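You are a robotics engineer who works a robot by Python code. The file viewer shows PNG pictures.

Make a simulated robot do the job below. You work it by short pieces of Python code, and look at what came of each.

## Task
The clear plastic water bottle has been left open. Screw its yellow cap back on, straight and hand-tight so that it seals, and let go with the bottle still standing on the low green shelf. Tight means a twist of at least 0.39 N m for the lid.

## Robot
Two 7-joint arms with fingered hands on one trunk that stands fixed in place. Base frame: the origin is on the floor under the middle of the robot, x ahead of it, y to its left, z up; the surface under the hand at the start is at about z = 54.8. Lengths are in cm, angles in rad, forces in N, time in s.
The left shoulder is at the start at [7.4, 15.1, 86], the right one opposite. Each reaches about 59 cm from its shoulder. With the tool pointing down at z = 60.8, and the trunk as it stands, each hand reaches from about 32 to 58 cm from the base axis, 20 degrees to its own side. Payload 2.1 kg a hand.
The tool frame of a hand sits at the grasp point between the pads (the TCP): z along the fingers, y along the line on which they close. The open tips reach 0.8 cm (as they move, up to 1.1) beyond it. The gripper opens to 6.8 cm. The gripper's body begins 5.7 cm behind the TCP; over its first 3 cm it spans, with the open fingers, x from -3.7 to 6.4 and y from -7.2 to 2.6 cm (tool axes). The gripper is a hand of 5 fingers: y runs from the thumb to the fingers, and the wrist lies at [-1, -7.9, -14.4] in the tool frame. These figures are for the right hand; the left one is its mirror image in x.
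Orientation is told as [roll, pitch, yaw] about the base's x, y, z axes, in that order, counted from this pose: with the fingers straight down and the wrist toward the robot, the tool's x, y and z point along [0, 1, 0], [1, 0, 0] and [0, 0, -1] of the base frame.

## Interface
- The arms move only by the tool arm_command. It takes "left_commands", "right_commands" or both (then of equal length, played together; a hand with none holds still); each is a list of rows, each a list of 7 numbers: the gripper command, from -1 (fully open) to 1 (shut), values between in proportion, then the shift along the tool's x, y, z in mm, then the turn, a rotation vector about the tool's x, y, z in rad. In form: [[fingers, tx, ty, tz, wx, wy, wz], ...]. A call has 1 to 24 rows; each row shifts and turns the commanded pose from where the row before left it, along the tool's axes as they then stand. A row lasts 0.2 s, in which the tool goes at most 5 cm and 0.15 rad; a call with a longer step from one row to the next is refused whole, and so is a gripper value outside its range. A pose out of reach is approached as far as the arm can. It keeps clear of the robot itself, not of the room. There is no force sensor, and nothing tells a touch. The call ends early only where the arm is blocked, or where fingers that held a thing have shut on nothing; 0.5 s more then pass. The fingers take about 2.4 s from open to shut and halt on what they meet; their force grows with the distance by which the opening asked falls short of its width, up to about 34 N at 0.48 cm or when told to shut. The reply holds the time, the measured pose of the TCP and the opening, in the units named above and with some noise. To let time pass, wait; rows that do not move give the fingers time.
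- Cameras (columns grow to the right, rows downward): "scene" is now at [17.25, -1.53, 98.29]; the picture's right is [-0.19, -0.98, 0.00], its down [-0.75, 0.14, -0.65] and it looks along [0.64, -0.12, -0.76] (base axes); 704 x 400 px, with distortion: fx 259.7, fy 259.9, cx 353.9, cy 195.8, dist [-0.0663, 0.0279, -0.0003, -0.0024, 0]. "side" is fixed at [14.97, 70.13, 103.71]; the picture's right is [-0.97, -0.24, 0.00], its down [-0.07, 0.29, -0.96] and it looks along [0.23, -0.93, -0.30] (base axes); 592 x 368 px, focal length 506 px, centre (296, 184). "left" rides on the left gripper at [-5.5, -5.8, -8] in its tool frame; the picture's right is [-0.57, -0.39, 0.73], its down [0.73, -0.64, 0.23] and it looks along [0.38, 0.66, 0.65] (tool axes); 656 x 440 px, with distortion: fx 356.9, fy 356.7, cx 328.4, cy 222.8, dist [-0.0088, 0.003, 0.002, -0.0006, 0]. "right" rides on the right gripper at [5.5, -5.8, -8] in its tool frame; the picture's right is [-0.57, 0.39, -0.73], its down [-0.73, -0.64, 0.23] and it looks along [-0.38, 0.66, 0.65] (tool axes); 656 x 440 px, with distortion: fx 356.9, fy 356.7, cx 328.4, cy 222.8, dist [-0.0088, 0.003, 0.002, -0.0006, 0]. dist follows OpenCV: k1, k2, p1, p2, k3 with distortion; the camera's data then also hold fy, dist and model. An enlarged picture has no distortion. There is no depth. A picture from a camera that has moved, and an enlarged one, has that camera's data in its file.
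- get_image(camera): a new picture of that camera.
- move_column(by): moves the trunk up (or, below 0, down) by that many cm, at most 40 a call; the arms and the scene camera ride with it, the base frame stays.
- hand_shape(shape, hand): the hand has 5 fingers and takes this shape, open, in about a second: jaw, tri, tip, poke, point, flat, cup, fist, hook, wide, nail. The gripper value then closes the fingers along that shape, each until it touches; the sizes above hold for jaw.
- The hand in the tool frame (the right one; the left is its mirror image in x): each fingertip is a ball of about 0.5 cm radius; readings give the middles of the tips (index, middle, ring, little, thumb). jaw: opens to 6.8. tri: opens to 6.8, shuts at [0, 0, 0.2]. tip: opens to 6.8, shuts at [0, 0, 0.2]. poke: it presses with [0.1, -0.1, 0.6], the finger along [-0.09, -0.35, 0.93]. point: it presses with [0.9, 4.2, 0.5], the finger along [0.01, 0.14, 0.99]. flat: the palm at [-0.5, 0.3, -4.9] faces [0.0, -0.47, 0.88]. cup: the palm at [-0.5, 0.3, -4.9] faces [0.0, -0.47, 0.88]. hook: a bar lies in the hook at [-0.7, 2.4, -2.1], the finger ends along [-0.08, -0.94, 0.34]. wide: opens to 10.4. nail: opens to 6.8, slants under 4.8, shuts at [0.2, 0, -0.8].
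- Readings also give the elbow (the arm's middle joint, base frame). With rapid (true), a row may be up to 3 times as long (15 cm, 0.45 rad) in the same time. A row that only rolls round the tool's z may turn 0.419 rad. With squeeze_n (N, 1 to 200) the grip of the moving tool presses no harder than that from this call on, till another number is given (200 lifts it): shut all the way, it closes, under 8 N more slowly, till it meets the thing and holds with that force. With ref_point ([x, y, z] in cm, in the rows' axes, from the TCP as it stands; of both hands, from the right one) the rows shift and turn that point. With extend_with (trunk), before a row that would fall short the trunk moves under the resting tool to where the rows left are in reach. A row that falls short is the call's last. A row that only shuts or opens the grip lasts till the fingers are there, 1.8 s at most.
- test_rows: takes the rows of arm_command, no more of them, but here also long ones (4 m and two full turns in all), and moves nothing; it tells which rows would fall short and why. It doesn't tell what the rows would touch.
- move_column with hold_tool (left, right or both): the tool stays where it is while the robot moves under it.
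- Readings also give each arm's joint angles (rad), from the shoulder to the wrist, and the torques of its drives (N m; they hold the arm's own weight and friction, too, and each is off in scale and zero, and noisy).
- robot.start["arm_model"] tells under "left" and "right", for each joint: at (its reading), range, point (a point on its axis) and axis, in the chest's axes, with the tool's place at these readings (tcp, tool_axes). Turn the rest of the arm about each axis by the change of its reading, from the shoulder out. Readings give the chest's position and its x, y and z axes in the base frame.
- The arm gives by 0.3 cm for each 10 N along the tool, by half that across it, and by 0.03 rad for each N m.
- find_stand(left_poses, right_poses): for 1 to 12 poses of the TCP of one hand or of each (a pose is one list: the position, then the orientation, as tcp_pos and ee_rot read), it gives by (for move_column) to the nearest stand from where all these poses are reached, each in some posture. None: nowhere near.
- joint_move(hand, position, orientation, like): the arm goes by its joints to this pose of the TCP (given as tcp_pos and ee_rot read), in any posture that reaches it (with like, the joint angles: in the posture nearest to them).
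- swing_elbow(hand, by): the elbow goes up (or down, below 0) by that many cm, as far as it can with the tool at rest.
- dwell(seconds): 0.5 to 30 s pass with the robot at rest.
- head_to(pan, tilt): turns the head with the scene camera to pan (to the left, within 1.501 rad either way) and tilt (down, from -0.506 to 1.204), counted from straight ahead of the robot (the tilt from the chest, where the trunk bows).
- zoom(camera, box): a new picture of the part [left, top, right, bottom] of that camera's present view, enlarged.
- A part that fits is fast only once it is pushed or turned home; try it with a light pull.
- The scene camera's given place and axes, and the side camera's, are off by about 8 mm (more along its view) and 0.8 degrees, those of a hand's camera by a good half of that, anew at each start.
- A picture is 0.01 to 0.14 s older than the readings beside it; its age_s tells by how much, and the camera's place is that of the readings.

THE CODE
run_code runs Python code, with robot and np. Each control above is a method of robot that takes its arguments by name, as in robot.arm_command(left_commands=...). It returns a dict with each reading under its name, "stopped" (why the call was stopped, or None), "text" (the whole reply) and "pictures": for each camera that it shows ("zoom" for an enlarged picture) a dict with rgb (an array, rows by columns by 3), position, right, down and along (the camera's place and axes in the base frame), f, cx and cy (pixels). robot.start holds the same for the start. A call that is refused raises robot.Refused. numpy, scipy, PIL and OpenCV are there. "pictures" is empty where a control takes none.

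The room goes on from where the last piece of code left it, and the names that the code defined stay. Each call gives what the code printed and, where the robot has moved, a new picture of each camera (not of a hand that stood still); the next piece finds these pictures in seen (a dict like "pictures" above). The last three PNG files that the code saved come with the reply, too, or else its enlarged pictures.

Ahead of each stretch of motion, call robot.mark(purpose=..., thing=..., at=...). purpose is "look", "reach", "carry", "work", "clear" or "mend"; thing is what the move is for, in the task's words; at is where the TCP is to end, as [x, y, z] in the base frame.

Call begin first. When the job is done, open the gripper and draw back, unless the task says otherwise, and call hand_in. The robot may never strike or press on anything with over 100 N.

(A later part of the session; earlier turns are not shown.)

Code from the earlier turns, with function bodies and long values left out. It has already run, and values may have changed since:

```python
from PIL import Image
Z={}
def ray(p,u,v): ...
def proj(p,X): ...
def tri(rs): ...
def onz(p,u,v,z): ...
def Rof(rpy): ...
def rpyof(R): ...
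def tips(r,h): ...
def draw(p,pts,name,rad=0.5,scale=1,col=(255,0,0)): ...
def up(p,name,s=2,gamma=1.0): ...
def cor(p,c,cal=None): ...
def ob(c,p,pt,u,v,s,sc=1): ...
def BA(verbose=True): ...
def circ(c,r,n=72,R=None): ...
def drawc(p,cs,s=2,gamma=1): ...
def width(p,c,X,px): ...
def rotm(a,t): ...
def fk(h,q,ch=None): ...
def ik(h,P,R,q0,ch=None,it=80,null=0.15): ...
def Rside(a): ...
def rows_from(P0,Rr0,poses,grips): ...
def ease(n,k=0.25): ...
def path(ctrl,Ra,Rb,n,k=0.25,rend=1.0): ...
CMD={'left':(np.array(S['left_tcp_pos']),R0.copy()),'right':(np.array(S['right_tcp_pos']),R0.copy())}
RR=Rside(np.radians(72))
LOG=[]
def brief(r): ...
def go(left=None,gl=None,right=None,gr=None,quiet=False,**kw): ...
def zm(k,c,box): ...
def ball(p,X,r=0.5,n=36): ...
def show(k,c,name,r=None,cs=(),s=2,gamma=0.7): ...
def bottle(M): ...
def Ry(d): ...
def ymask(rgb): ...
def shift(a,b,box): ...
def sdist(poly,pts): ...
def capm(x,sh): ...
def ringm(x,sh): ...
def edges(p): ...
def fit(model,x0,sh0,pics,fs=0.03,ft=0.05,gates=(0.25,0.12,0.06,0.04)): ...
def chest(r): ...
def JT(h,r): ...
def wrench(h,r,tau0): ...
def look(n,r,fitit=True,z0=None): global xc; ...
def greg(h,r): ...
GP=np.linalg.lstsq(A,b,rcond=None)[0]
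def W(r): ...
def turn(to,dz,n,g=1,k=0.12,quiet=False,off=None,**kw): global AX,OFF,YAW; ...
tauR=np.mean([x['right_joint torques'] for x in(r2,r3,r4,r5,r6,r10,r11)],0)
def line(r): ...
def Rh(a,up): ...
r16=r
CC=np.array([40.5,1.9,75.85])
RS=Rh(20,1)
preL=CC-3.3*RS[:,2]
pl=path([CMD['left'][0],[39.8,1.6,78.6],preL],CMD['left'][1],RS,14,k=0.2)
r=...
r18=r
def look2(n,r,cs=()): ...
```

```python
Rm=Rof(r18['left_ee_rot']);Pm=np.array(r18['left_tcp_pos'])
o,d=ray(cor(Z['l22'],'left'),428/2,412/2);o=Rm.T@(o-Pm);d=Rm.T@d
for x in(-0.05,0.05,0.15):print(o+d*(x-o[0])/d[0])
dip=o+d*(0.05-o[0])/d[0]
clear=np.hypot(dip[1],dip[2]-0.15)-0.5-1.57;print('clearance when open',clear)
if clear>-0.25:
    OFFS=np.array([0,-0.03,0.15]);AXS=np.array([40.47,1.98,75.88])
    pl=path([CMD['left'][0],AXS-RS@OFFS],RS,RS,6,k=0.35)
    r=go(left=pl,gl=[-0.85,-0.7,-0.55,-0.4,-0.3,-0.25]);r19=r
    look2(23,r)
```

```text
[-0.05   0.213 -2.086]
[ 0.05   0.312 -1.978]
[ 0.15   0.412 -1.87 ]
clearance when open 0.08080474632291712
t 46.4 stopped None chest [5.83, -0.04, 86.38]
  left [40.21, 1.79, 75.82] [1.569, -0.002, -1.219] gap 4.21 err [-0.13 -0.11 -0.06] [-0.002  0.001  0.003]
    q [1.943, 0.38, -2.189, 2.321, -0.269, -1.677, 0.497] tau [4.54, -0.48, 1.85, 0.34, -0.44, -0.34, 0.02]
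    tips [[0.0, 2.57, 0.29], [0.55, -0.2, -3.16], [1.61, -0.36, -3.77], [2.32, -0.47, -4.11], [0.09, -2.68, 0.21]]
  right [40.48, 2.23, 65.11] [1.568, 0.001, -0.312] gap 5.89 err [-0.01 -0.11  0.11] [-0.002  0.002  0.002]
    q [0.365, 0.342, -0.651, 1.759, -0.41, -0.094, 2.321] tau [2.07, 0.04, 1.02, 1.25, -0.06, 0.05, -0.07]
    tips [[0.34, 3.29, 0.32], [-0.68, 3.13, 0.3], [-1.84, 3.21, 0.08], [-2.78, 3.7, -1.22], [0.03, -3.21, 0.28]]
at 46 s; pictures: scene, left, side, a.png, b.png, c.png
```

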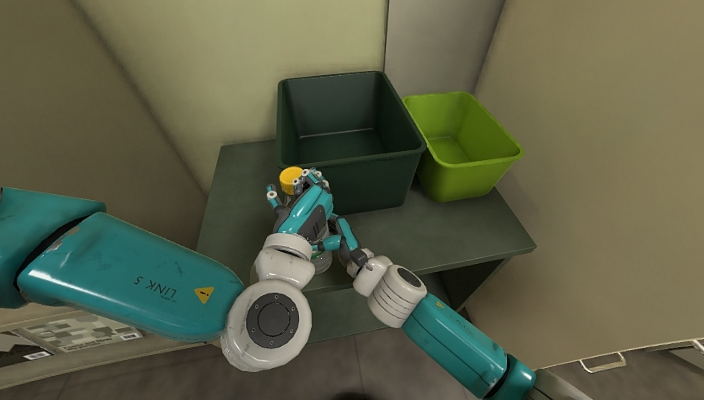

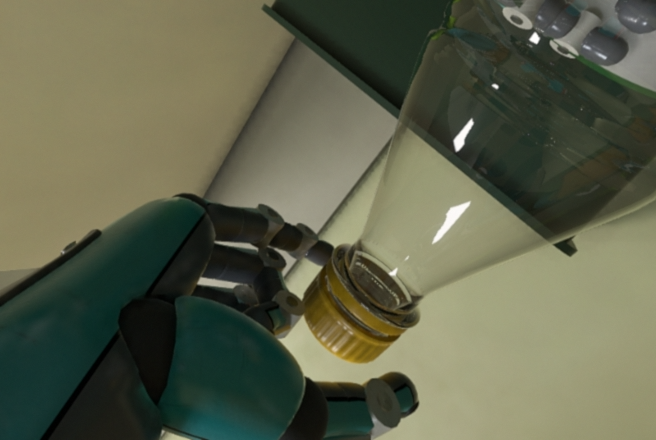

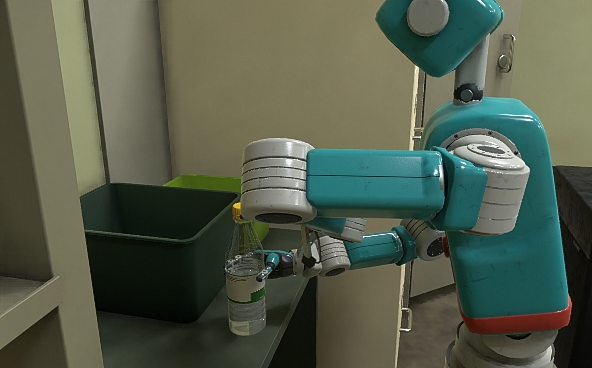

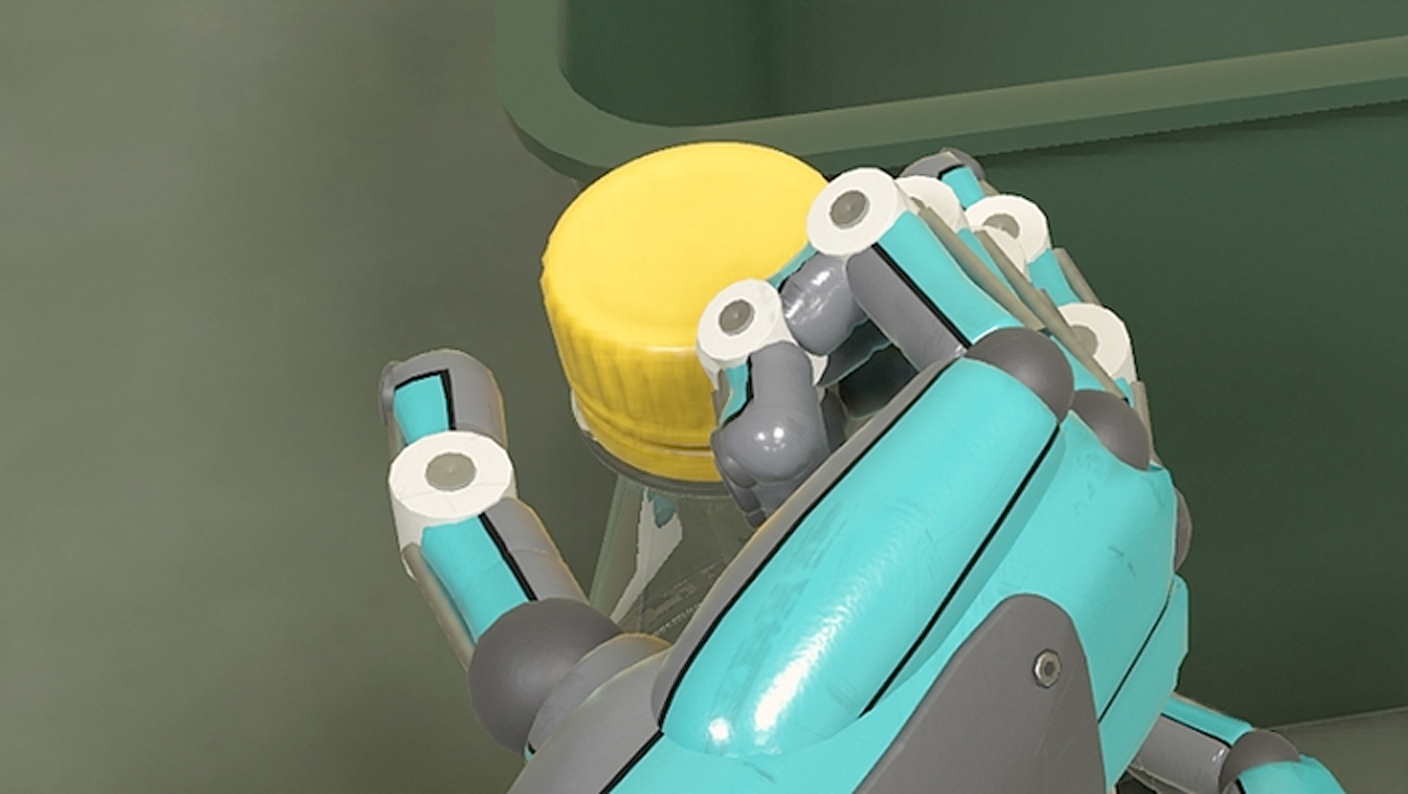

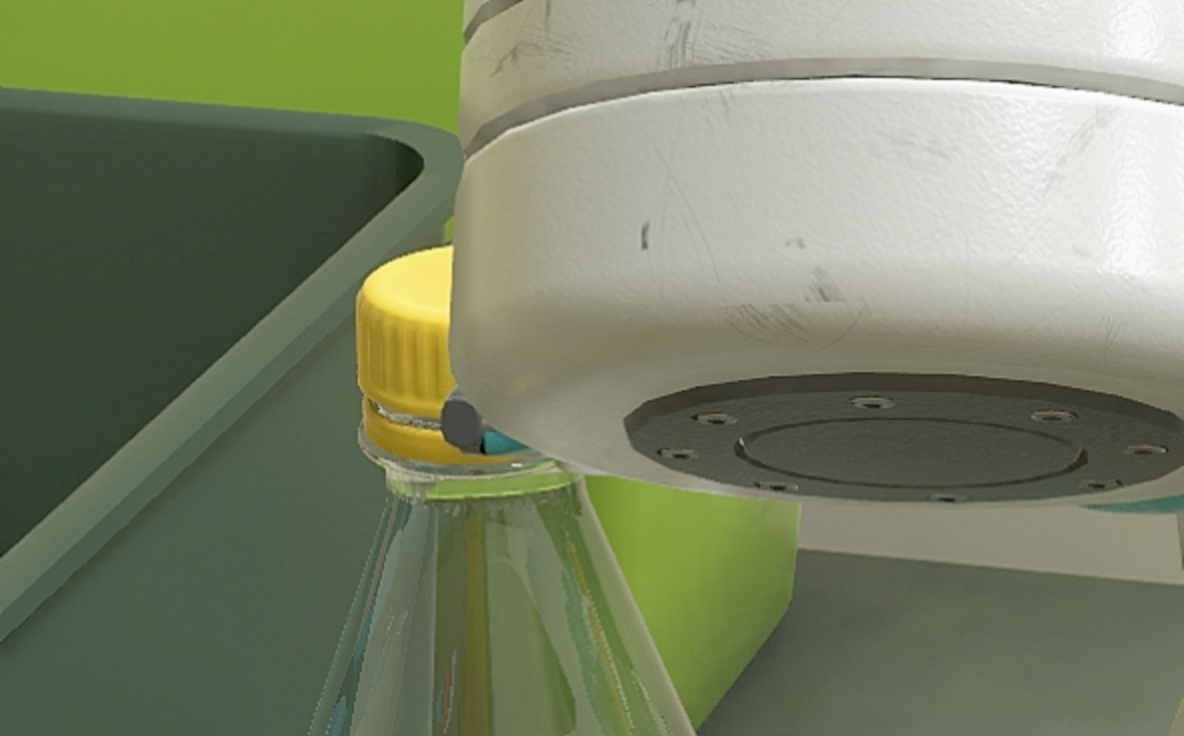

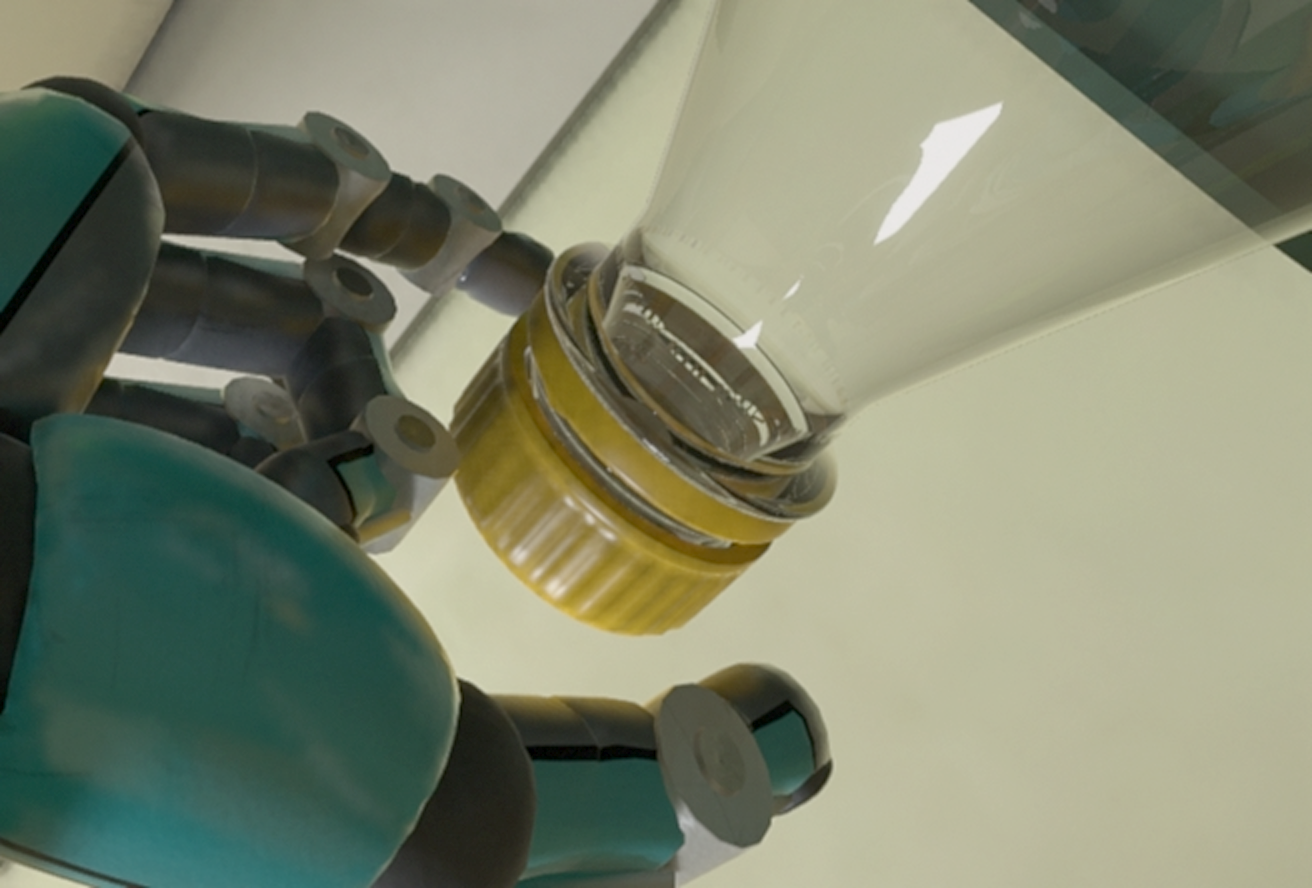

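```python
Z['rb']=robot.get_image(camera='right')['pictures']['right']
AXS=AXS+0.13*RS[:,2]
r=go(left=[(AXS-RS@OFFS,RS)]*2,gl=[-0.1,1],squeeze_n=34);r20=r
print(W(r))
look2(24,r)
```

```text
t 47.7 stopped None chest [5.83, -0.06, 86.38]
  left [40.32, 1.92, 75.73] [1.569, -0.002, -1.22] gap 2.57 err [-0.14 -0.02 -0.15] [-0.002  0.001  0.002]
    q [1.944, 0.384, -2.19, 2.318, -0.271, -1.672, 0.497] tau [4.07, -1.04, 2.26, 0.56, -0.67, 0.42, 0.11]
    tips [[-0.03, 2.53, -0.03], [0.64, -0.28, -3.51], [1.59, -0.54, -4.04], [2.3, -0.46, -4.34], [0.1, -0.92, 0.01]]
  right [40.6, 2.09, 65.04] [1.572, 0.0, -0.314] gap 5.88 err [ 0.11 -0.25  0.04] [ 0.001 -0.     0.   ]
    q [0.363, 0.346, -0.648, 1.761, -0.408, -0.091, 2.323] tau [1.5, -1.06, -1.17, 1.75, -0.13, 0.37, -0.15]
    tips [[0.34, 3.29, 0.32], [-0.68, 3.13, 0.3], [-1.84, 3.21, 0.08], [-2.78, 3.7, -1.22], [0.11, -3.21, 0.38]]
[ 1.034 -3.577 -0.551  0.058 -0.105 -0.134]
at 48 s; pictures: scene, left, side, a.png, b.png, c.png
```

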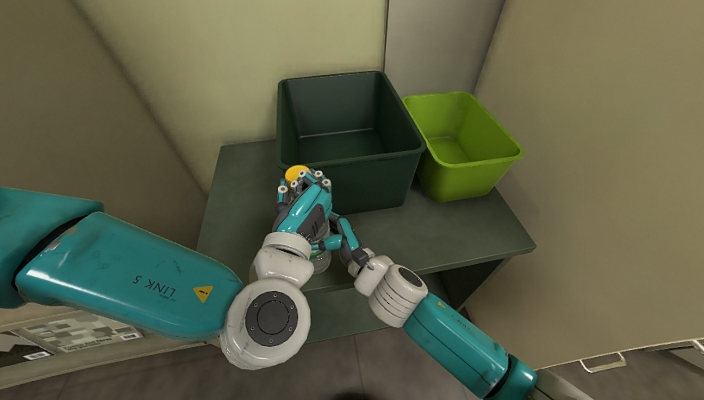

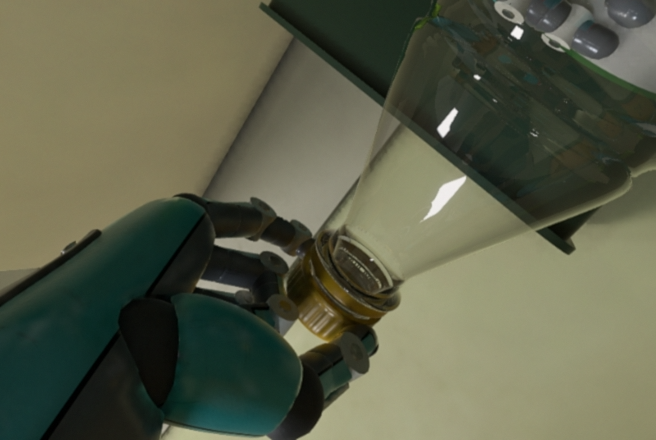

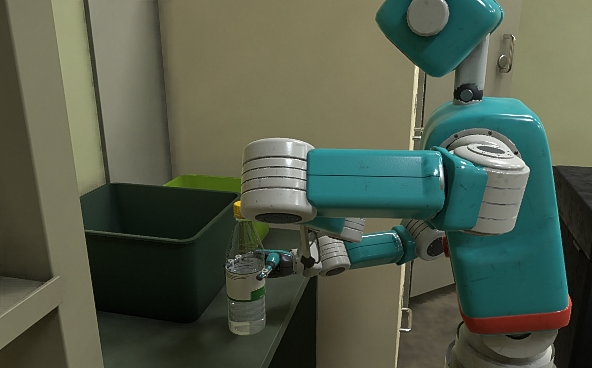

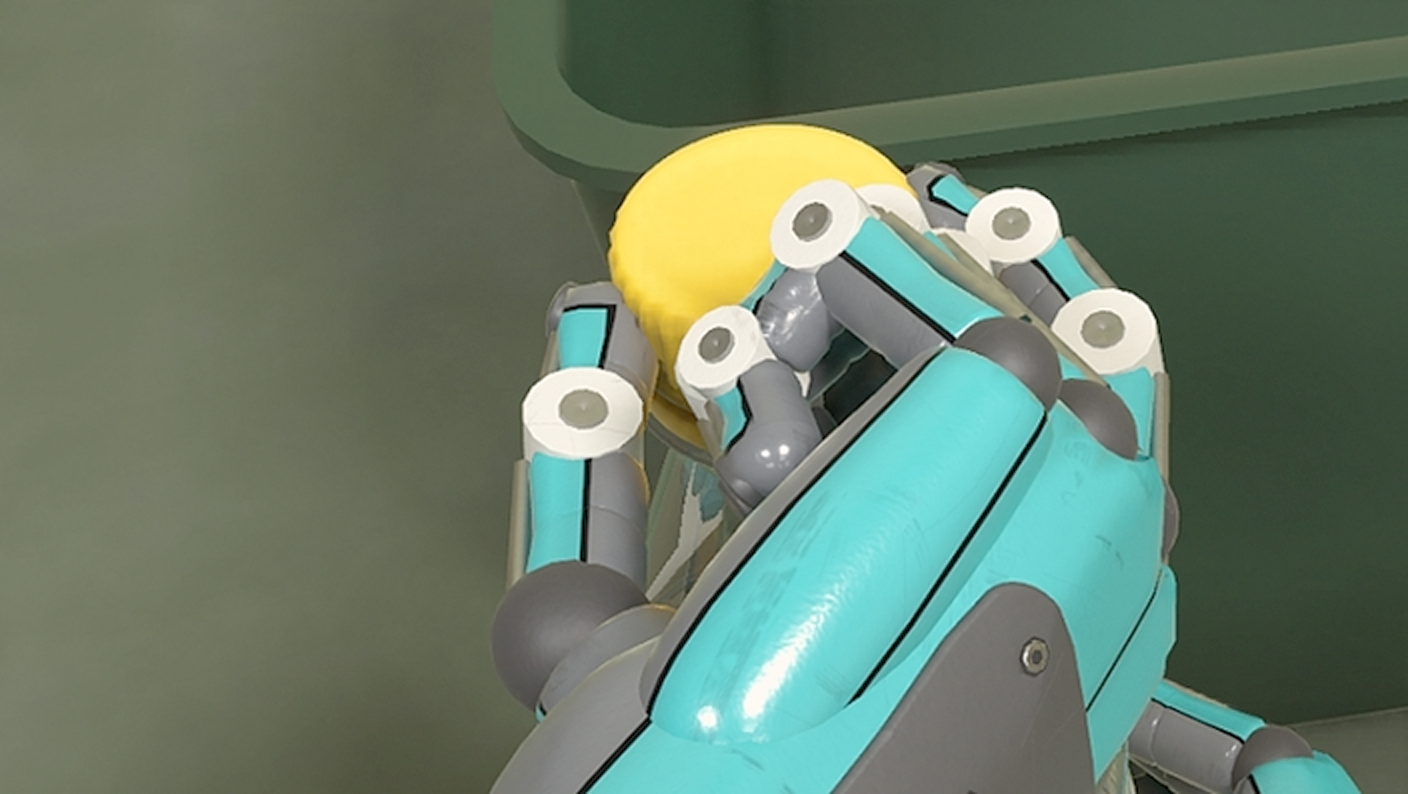

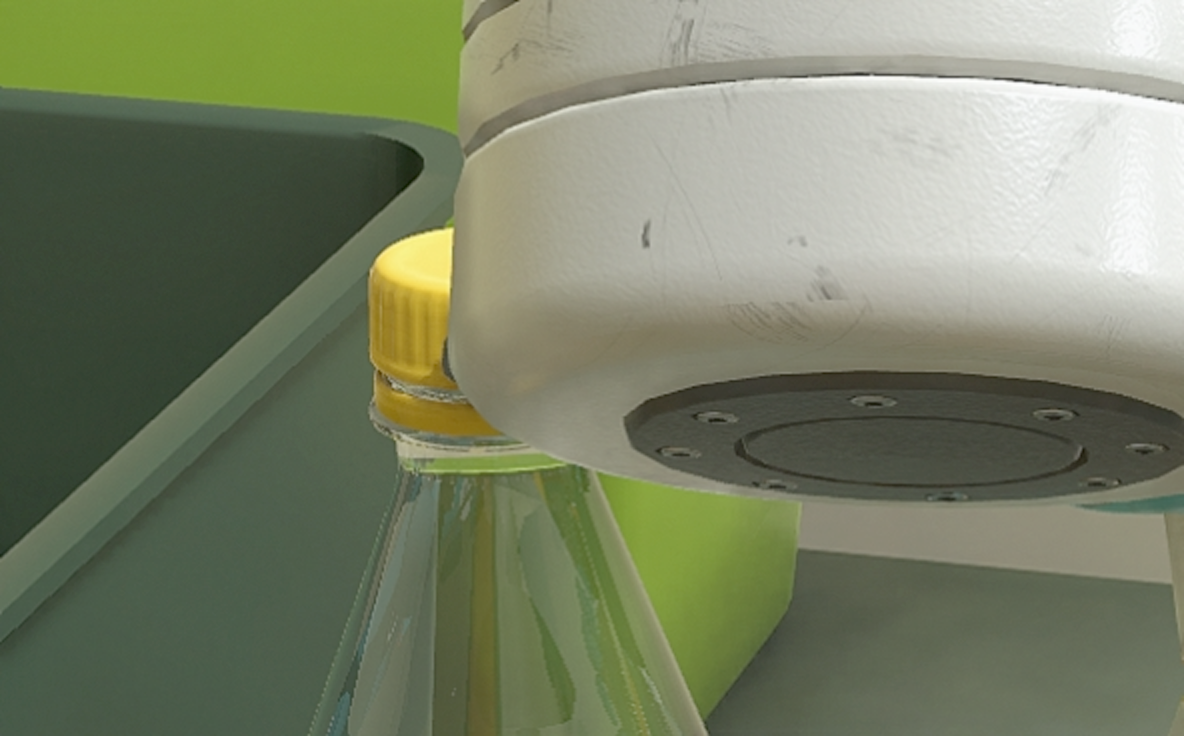

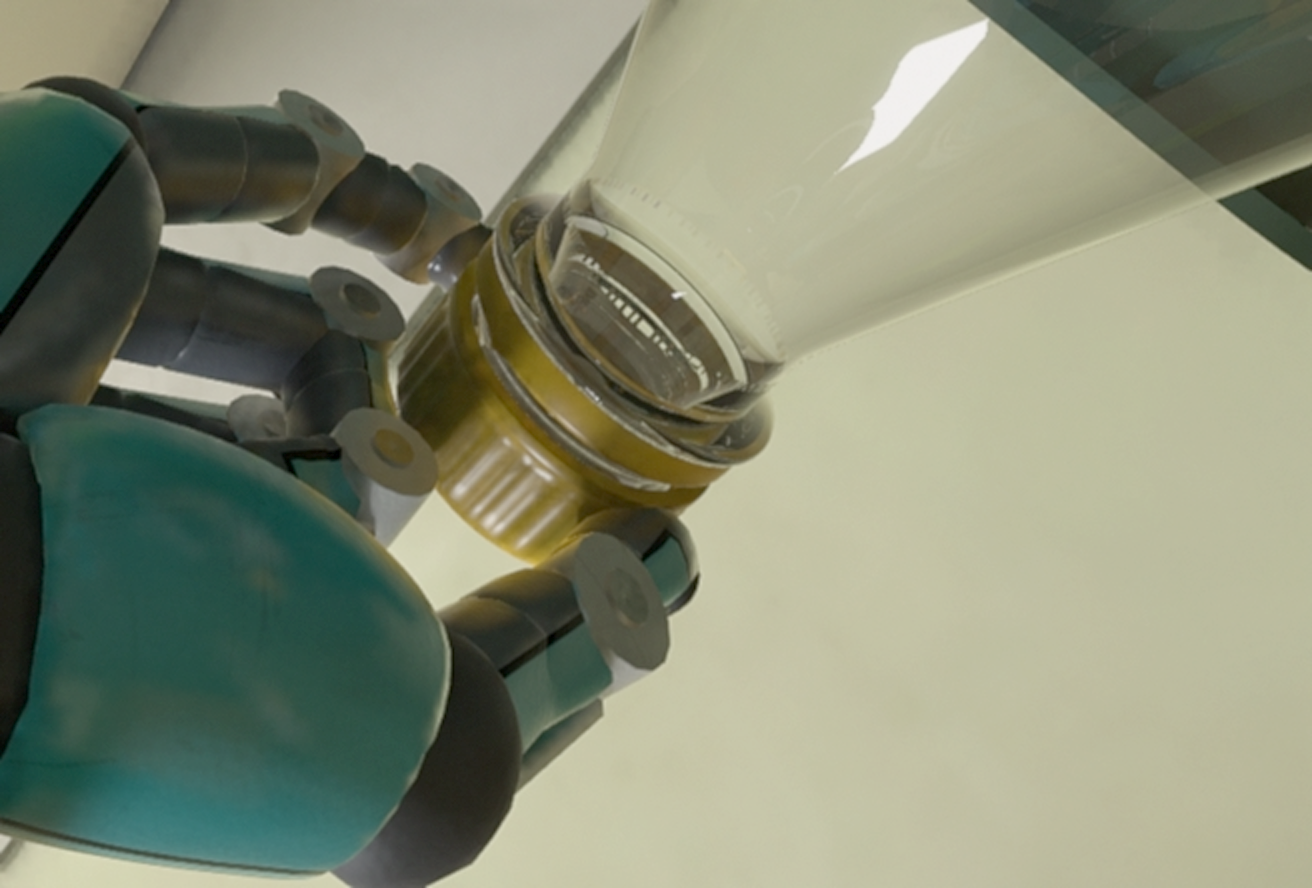

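```python
ANG=20.
def twist(to,n,g=1,off=None,dax=(0,0,0),**kw):
    global ANG,OFFS,AXS
    ps=[];o1=OFFS if off is None else np.array(off);dax=np.array(dax,float)
    for t in ease(n,0.12):
        R=Rh(ANG+(to-ANG)*t,1);ps.append((AXS+dax*t-R@(OFFS+(o1-OFFS)*t),R))
    r=go(left=ps,gl=g,**kw);ANG=to;OFFS=o1;AXS=AXS+dax
    print('L',W(r).round(2),'R',wrench('right',r,tauR).round(2));return r
r=twist(6,3,off=[0,0.7,0.05]);r21=r
Z['r21']=robot.get_image(camera='right')['pictures']['right']
look2(25,r)
```

```text
t 48.7 stopped None chest [5.78, 0.11, 86.43]
  left [40.32, 2.92, 75.71] [1.569, 0.007, -1.455] gap 2.73 err [-0.15  0.2  -0.17] [0.007 0.003 0.011]
    q [1.915, 0.667, -2.194, 2.37, -0.515, -1.264, 0.456] tau [4.16, -0.6, 1.36, 0.68, -0.51, 0.58, 0.16]
    tips [[-0.07, 3.02, -0.1], [0.64, -0.2, -3.68], [1.58, -0.37, -4.28], [2.42, -0.46, -4.61], [0.05, -0.35, -0.23]]
  right [40.53, 2.26, 65.16] [1.571, 0.0, -0.32] gap 5.89 err [ 0.04 -0.08  0.16] [ 0.    -0.    -0.006]
    q [0.354, 0.332, -0.642, 1.754, -0.417, -0.089, 2.316] tau [2.77, 0.1, -0.33, 1.67, 0.14, 0.29, 0.0]
    tips [[0.34, 3.29, 0.32], [-0.68, 3.13, 0.3], [-1.84, 3.21, 0.08], [-2.78, 3.7, -1.22], [0.11, -3.21, 0.38]]
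L [ 2.13  2.23 -1.28 -0.04 -0.08 -1.26] R [ 2.51  4.91 -1.6   0.02  0.09  0.3 ]
at 49 s; pictures: scene, left, side, a.png, b.png, c.png
```

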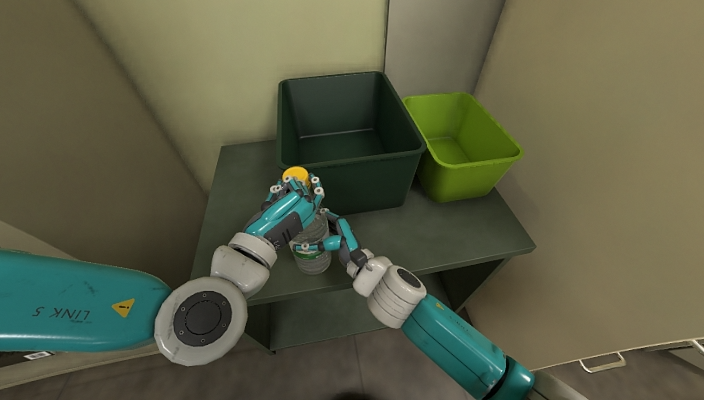

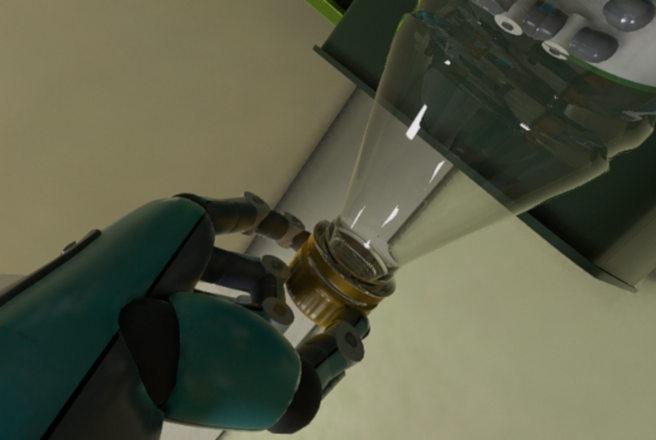

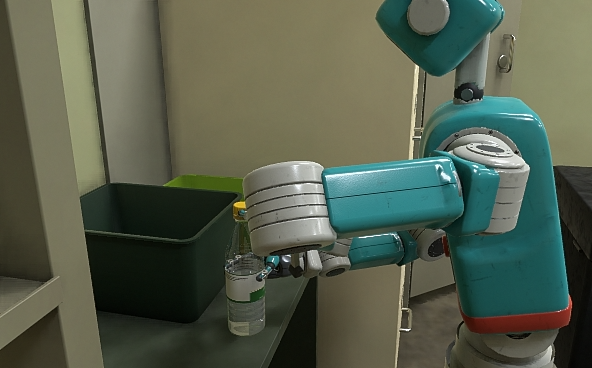

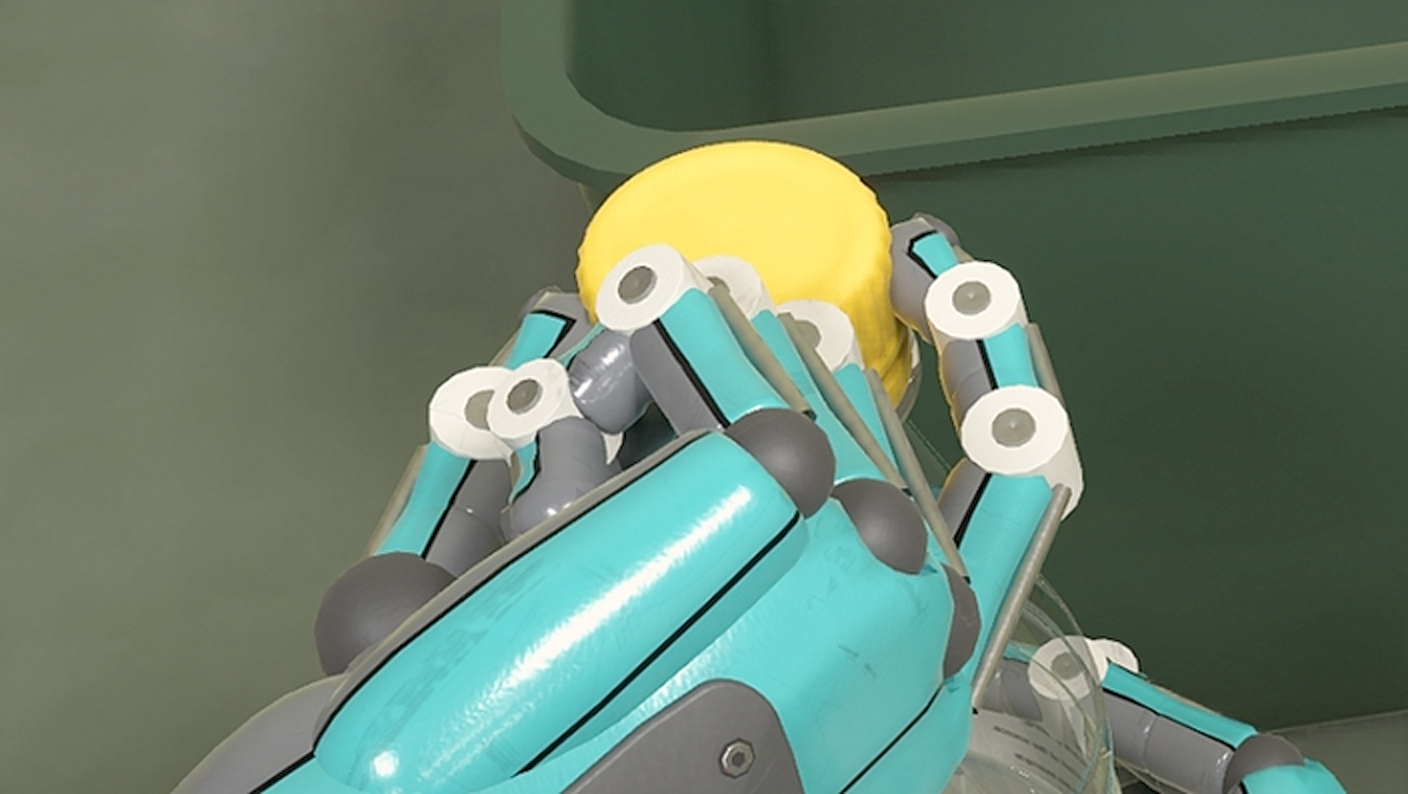

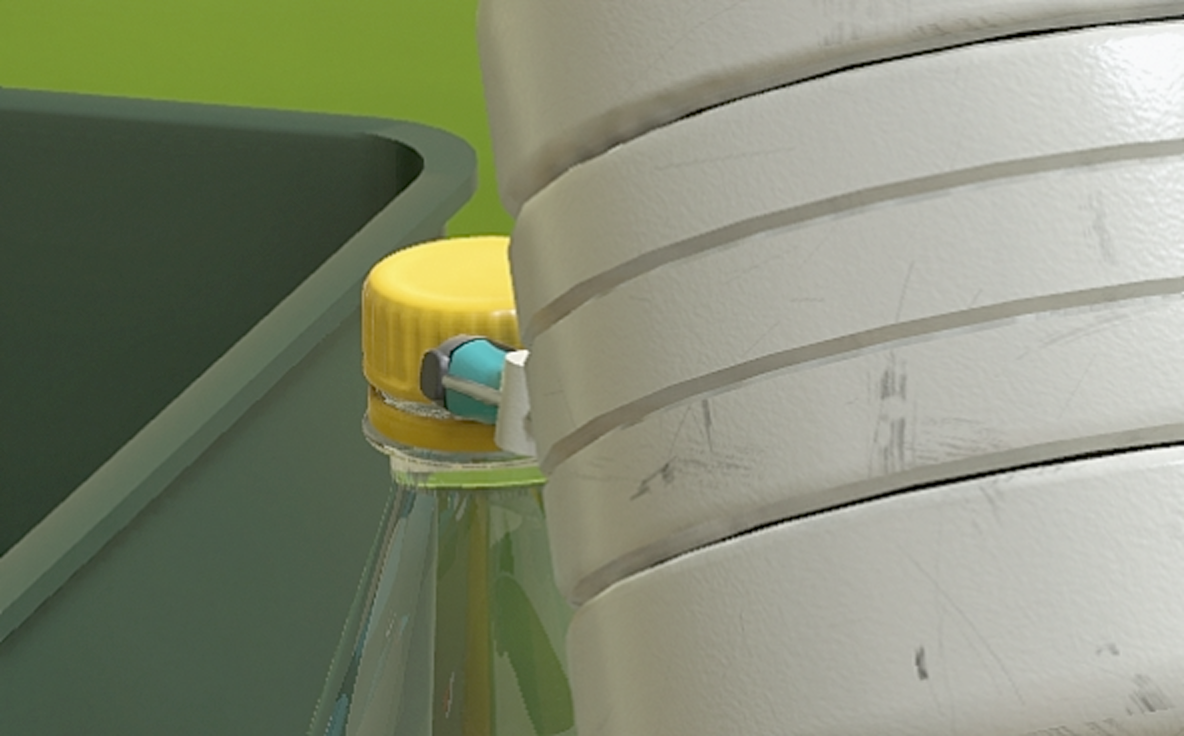

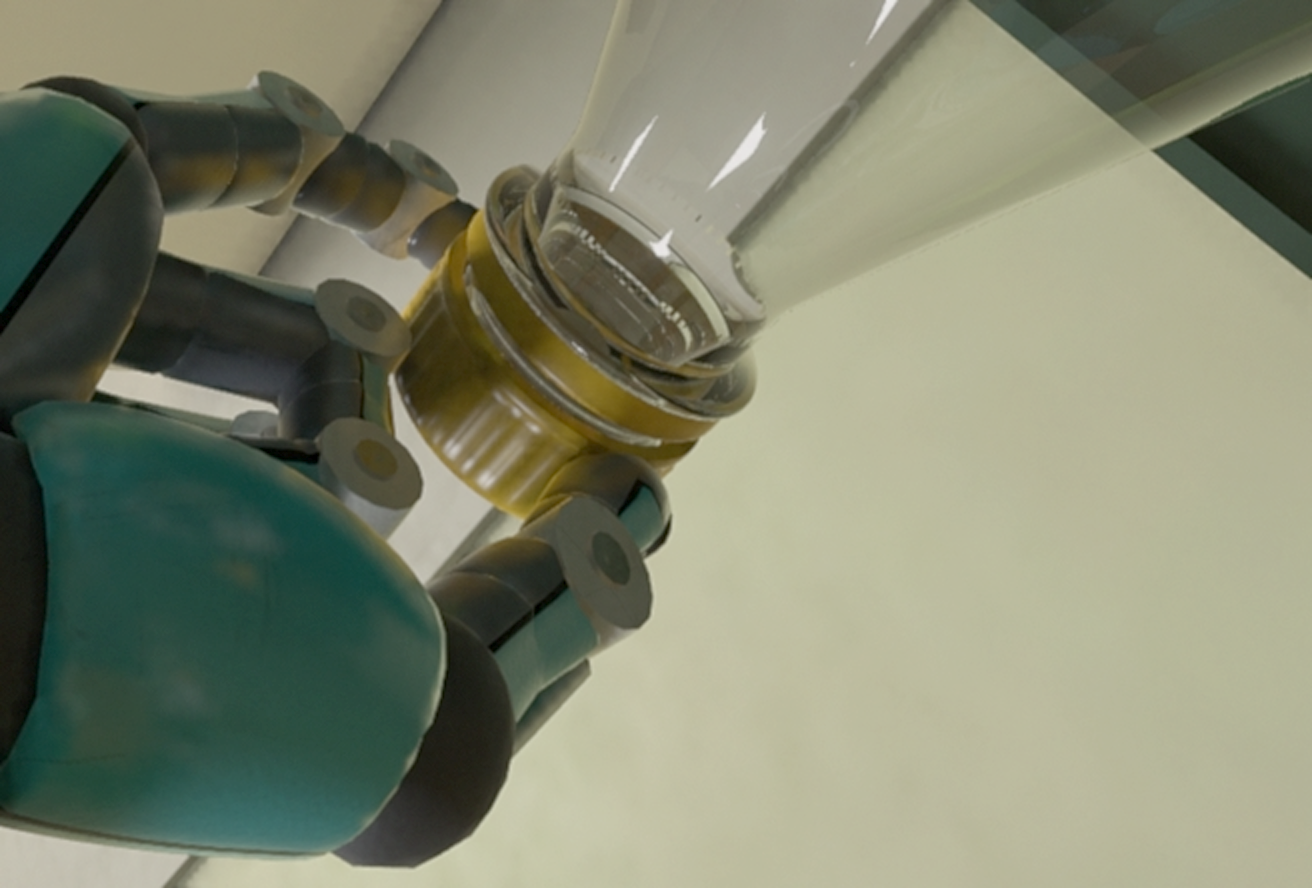

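```python
OFFS=np.array([0,1.25,-0.05]);AXS=CMD['left'][0]+CMD['left'][1]@OFFS
r=twist(-8,3,off=[0,1.25,-0.13]);r22=r
Z['r22_']=robot.get_image(camera='right')['pictures']['right']
look2(26,r)
```

```text
t 49.8 stopped None chest [5.81, -0.07, 86.38]
  left [40.8, 2.86, 75.8] [1.57, 0.001, -1.706] gap 3.4 err [-0.05  0.17 -0.08] [0.001 0.001 0.004]
    q [1.922, 0.852, -2.183, 2.292, -0.78, -0.817, 0.623] tau [3.77, -0.92, 2.58, 0.97, -0.87, 0.46, 0.13]
    tips [[0.03, 3.24, -0.06], [0.59, -0.21, -3.77], [1.73, -0.36, -4.28], [2.34, -0.39, -4.76], [0.02, -0.21, -0.33]]
  right [40.63, 2.15, 65.18] [1.57, 0.003, -0.325] gap 5.89 err [ 0.14 -0.19  0.18] [ 0.     0.003 -0.011]
    q [0.356, 0.333, -0.641, 1.759, -0.415, -0.096, 2.318] tau [1.78, 0.15, -1.21, 1.64, 0.04, 0.41, -0.11]
    tips [[0.34, 3.29, 0.32], [-0.68, 3.13, 0.3], [-1.84, 3.21, 0.08], [-2.78, 3.7, -1.22], [0.11, -3.21, 0.38]]
L [ 2.    0.68  0.88 -0.12 -0.13 -1.36] R [-1.11  5.3  -2.43 -0.02  0.05  0.13]
at 50 s; pictures: scene, left, side, a.png, b.png, c.png
```

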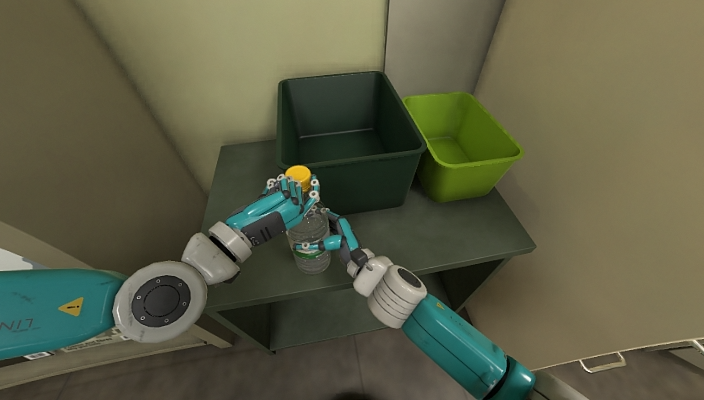

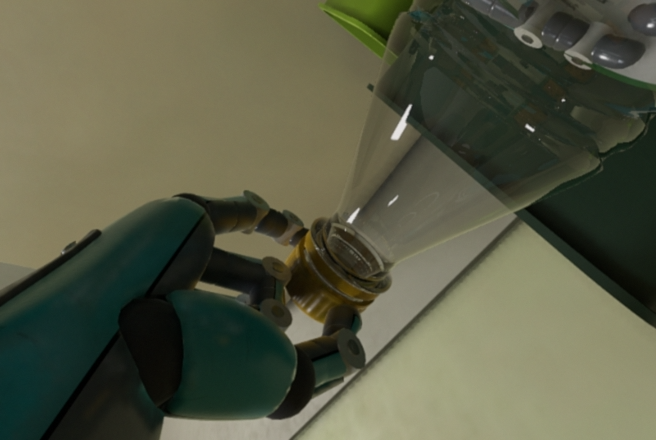

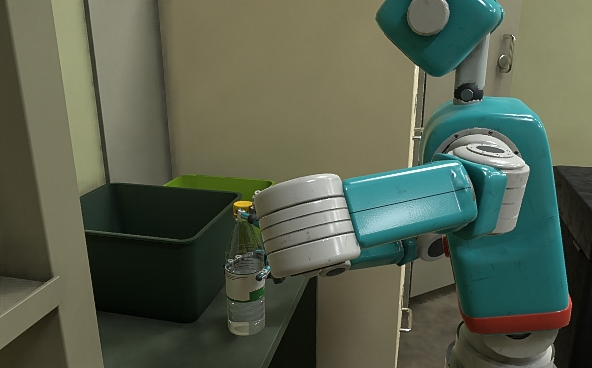

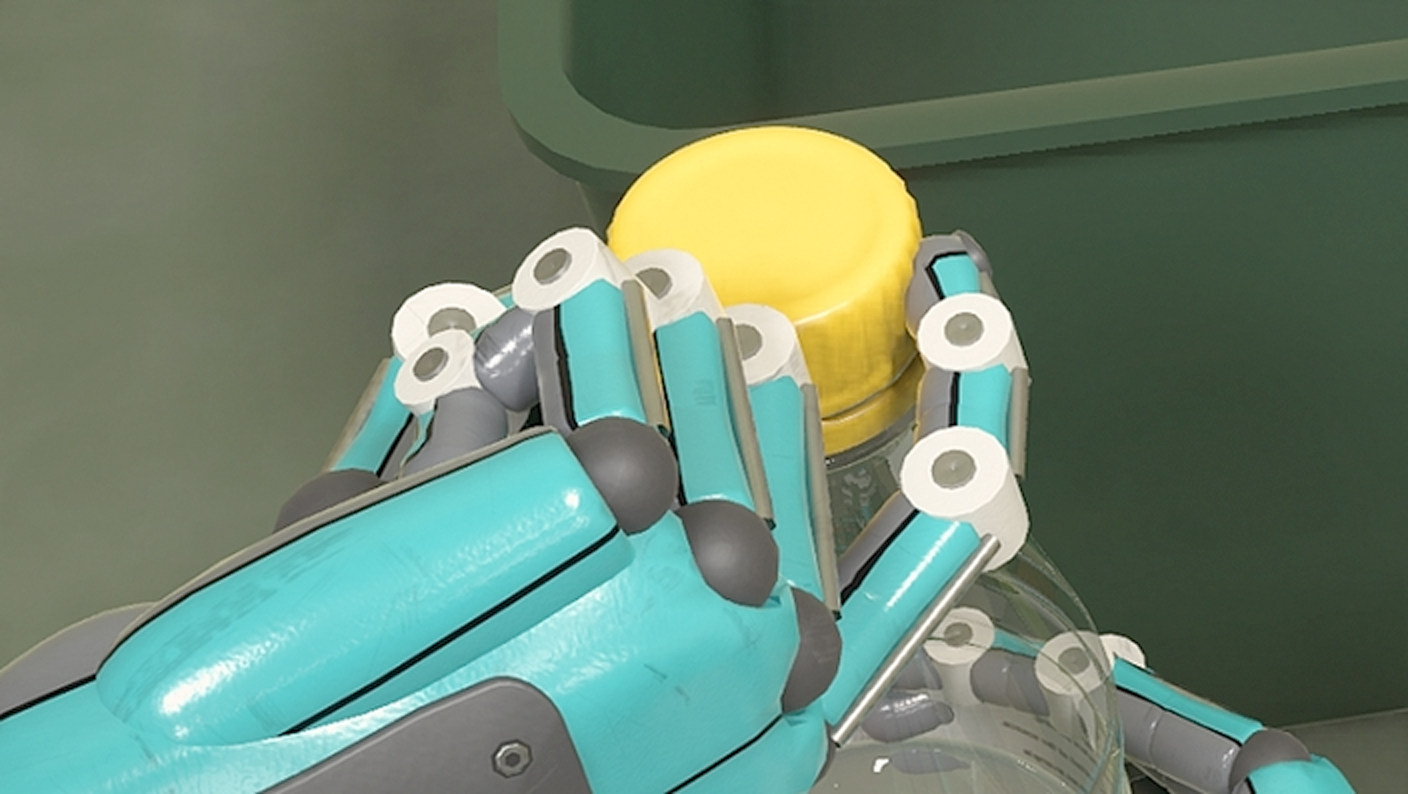

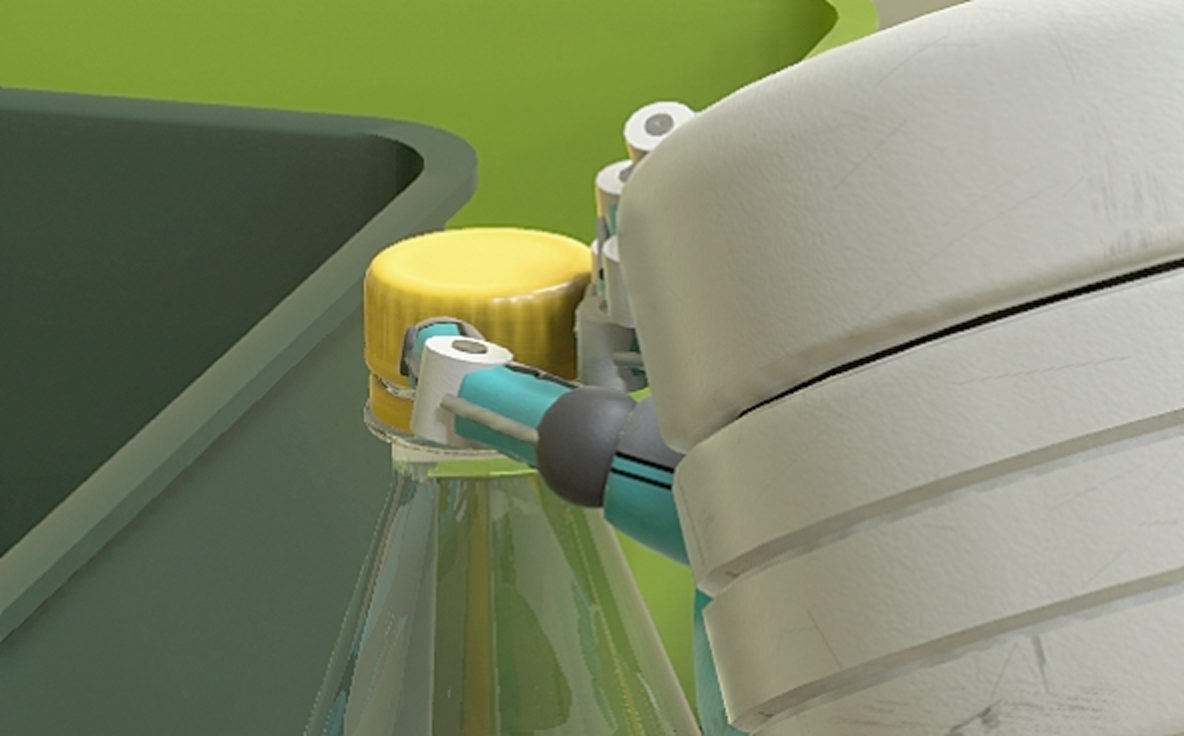

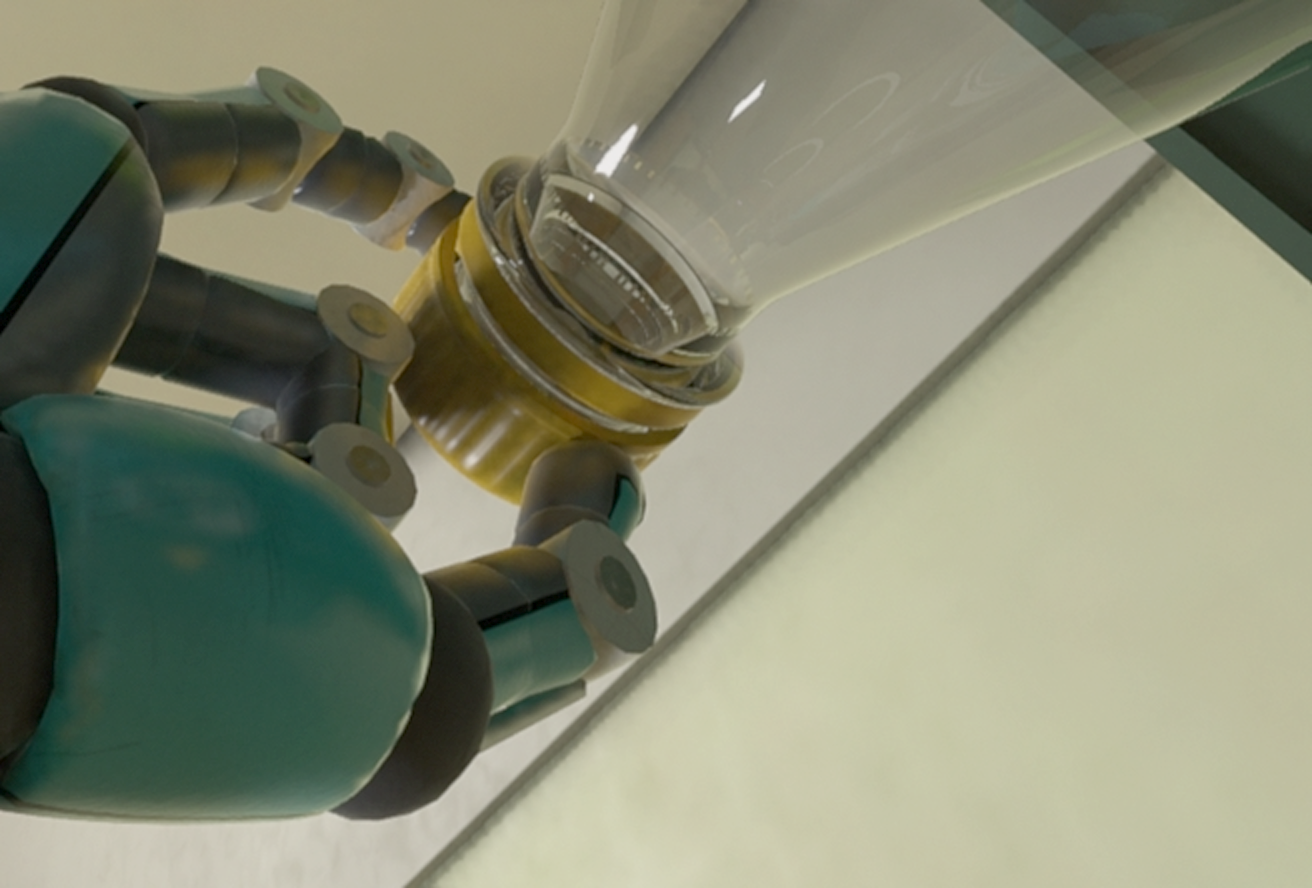

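```python
for x in (r18,r19,r20,r21,r22):
    print((np.array(x['left_joint torques'])-greg('left',x)@GP).round(2),(np.array(x['right_joint torques'])-tauR).round(2))
print(JT('left',r21));print(JT('left',r22))
zm('s27','scene',[260,160,380,275]);zm('d27','side',[205,255,295,340])
show('s27','scene','a.png');show('d27','side','b.png')
a=Z['rb']['rgb'];b=Z['r22_']['rgb']
Image.fromarray((255*(np.hstack([a,b])/255.)**0.6).astype(np.uint8)).save('c.png')
```

```text
[ 0.16 -0.34 -0.17 -0.18 -0.08 -0.09 -0.15] [-0.57 -0.07 -0.45 -0.58 -0.03 -0.2  -0.02]
[ 0.21 -0.78 -0.14 -0.04 -0.13 -0.17 -0.14] [-0.58 -0.55 -0.11 -0.6  -0.08 -0.12 -0.06]
[-0.27 -1.34  0.27  0.18 -0.36  0.59 -0.05] [-1.15 -1.65 -2.3  -0.1  -0.15  0.2  -0.14]
[ 0.14 -0.78 -0.61  0.12 -0.28  0.74  0.  ] [ 0.12 -0.49 -1.46 -0.18  0.12  0.12  0.01]
[-0.04 -1.02  0.57  0.42 -0.77  0.66 -0.03] [-0.87 -0.44 -2.34 -0.21  0.02  0.24 -0.1 ]
[[ 0.1   -0.     0.327  0.    -1.    -0.   ]
 [ 0.122  0.315  0.012 -0.101 -0.     0.995]
 [ 0.052 -0.104  0.298 -0.782 -0.619 -0.08 ]
 [-0.252 -0.149  0.002 -0.277  0.459 -0.844]
 [ 0.018  0.067 -0.146  0.171  0.888  0.427]
 [-0.059 -0.134 -0.073  0.225  0.386 -0.895]
 [-0.005 -0.008 -0.023 -0.863  0.505  0.001]]
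[[ 0.099 -0.     0.331 -0.    -1.    -0.   ]
 [ 0.123  0.318  0.013 -0.107 -0.     0.994]
 [ 0.066 -0.089  0.33  -0.655 -0.752 -0.071]
 [-0.274 -0.182  0.029 -0.342  0.379 -0.86 ]
 [ 0.033  0.056 -0.112 -0.074  0.902  0.426]
 [-0.083 -0.103 -0.096  0.416  0.416 -0.808]
 [-0.007 -0.007 -0.023 -0.711  0.703 -0.004]]
at 50 s; pictures: a.png, b.png, c.png
```

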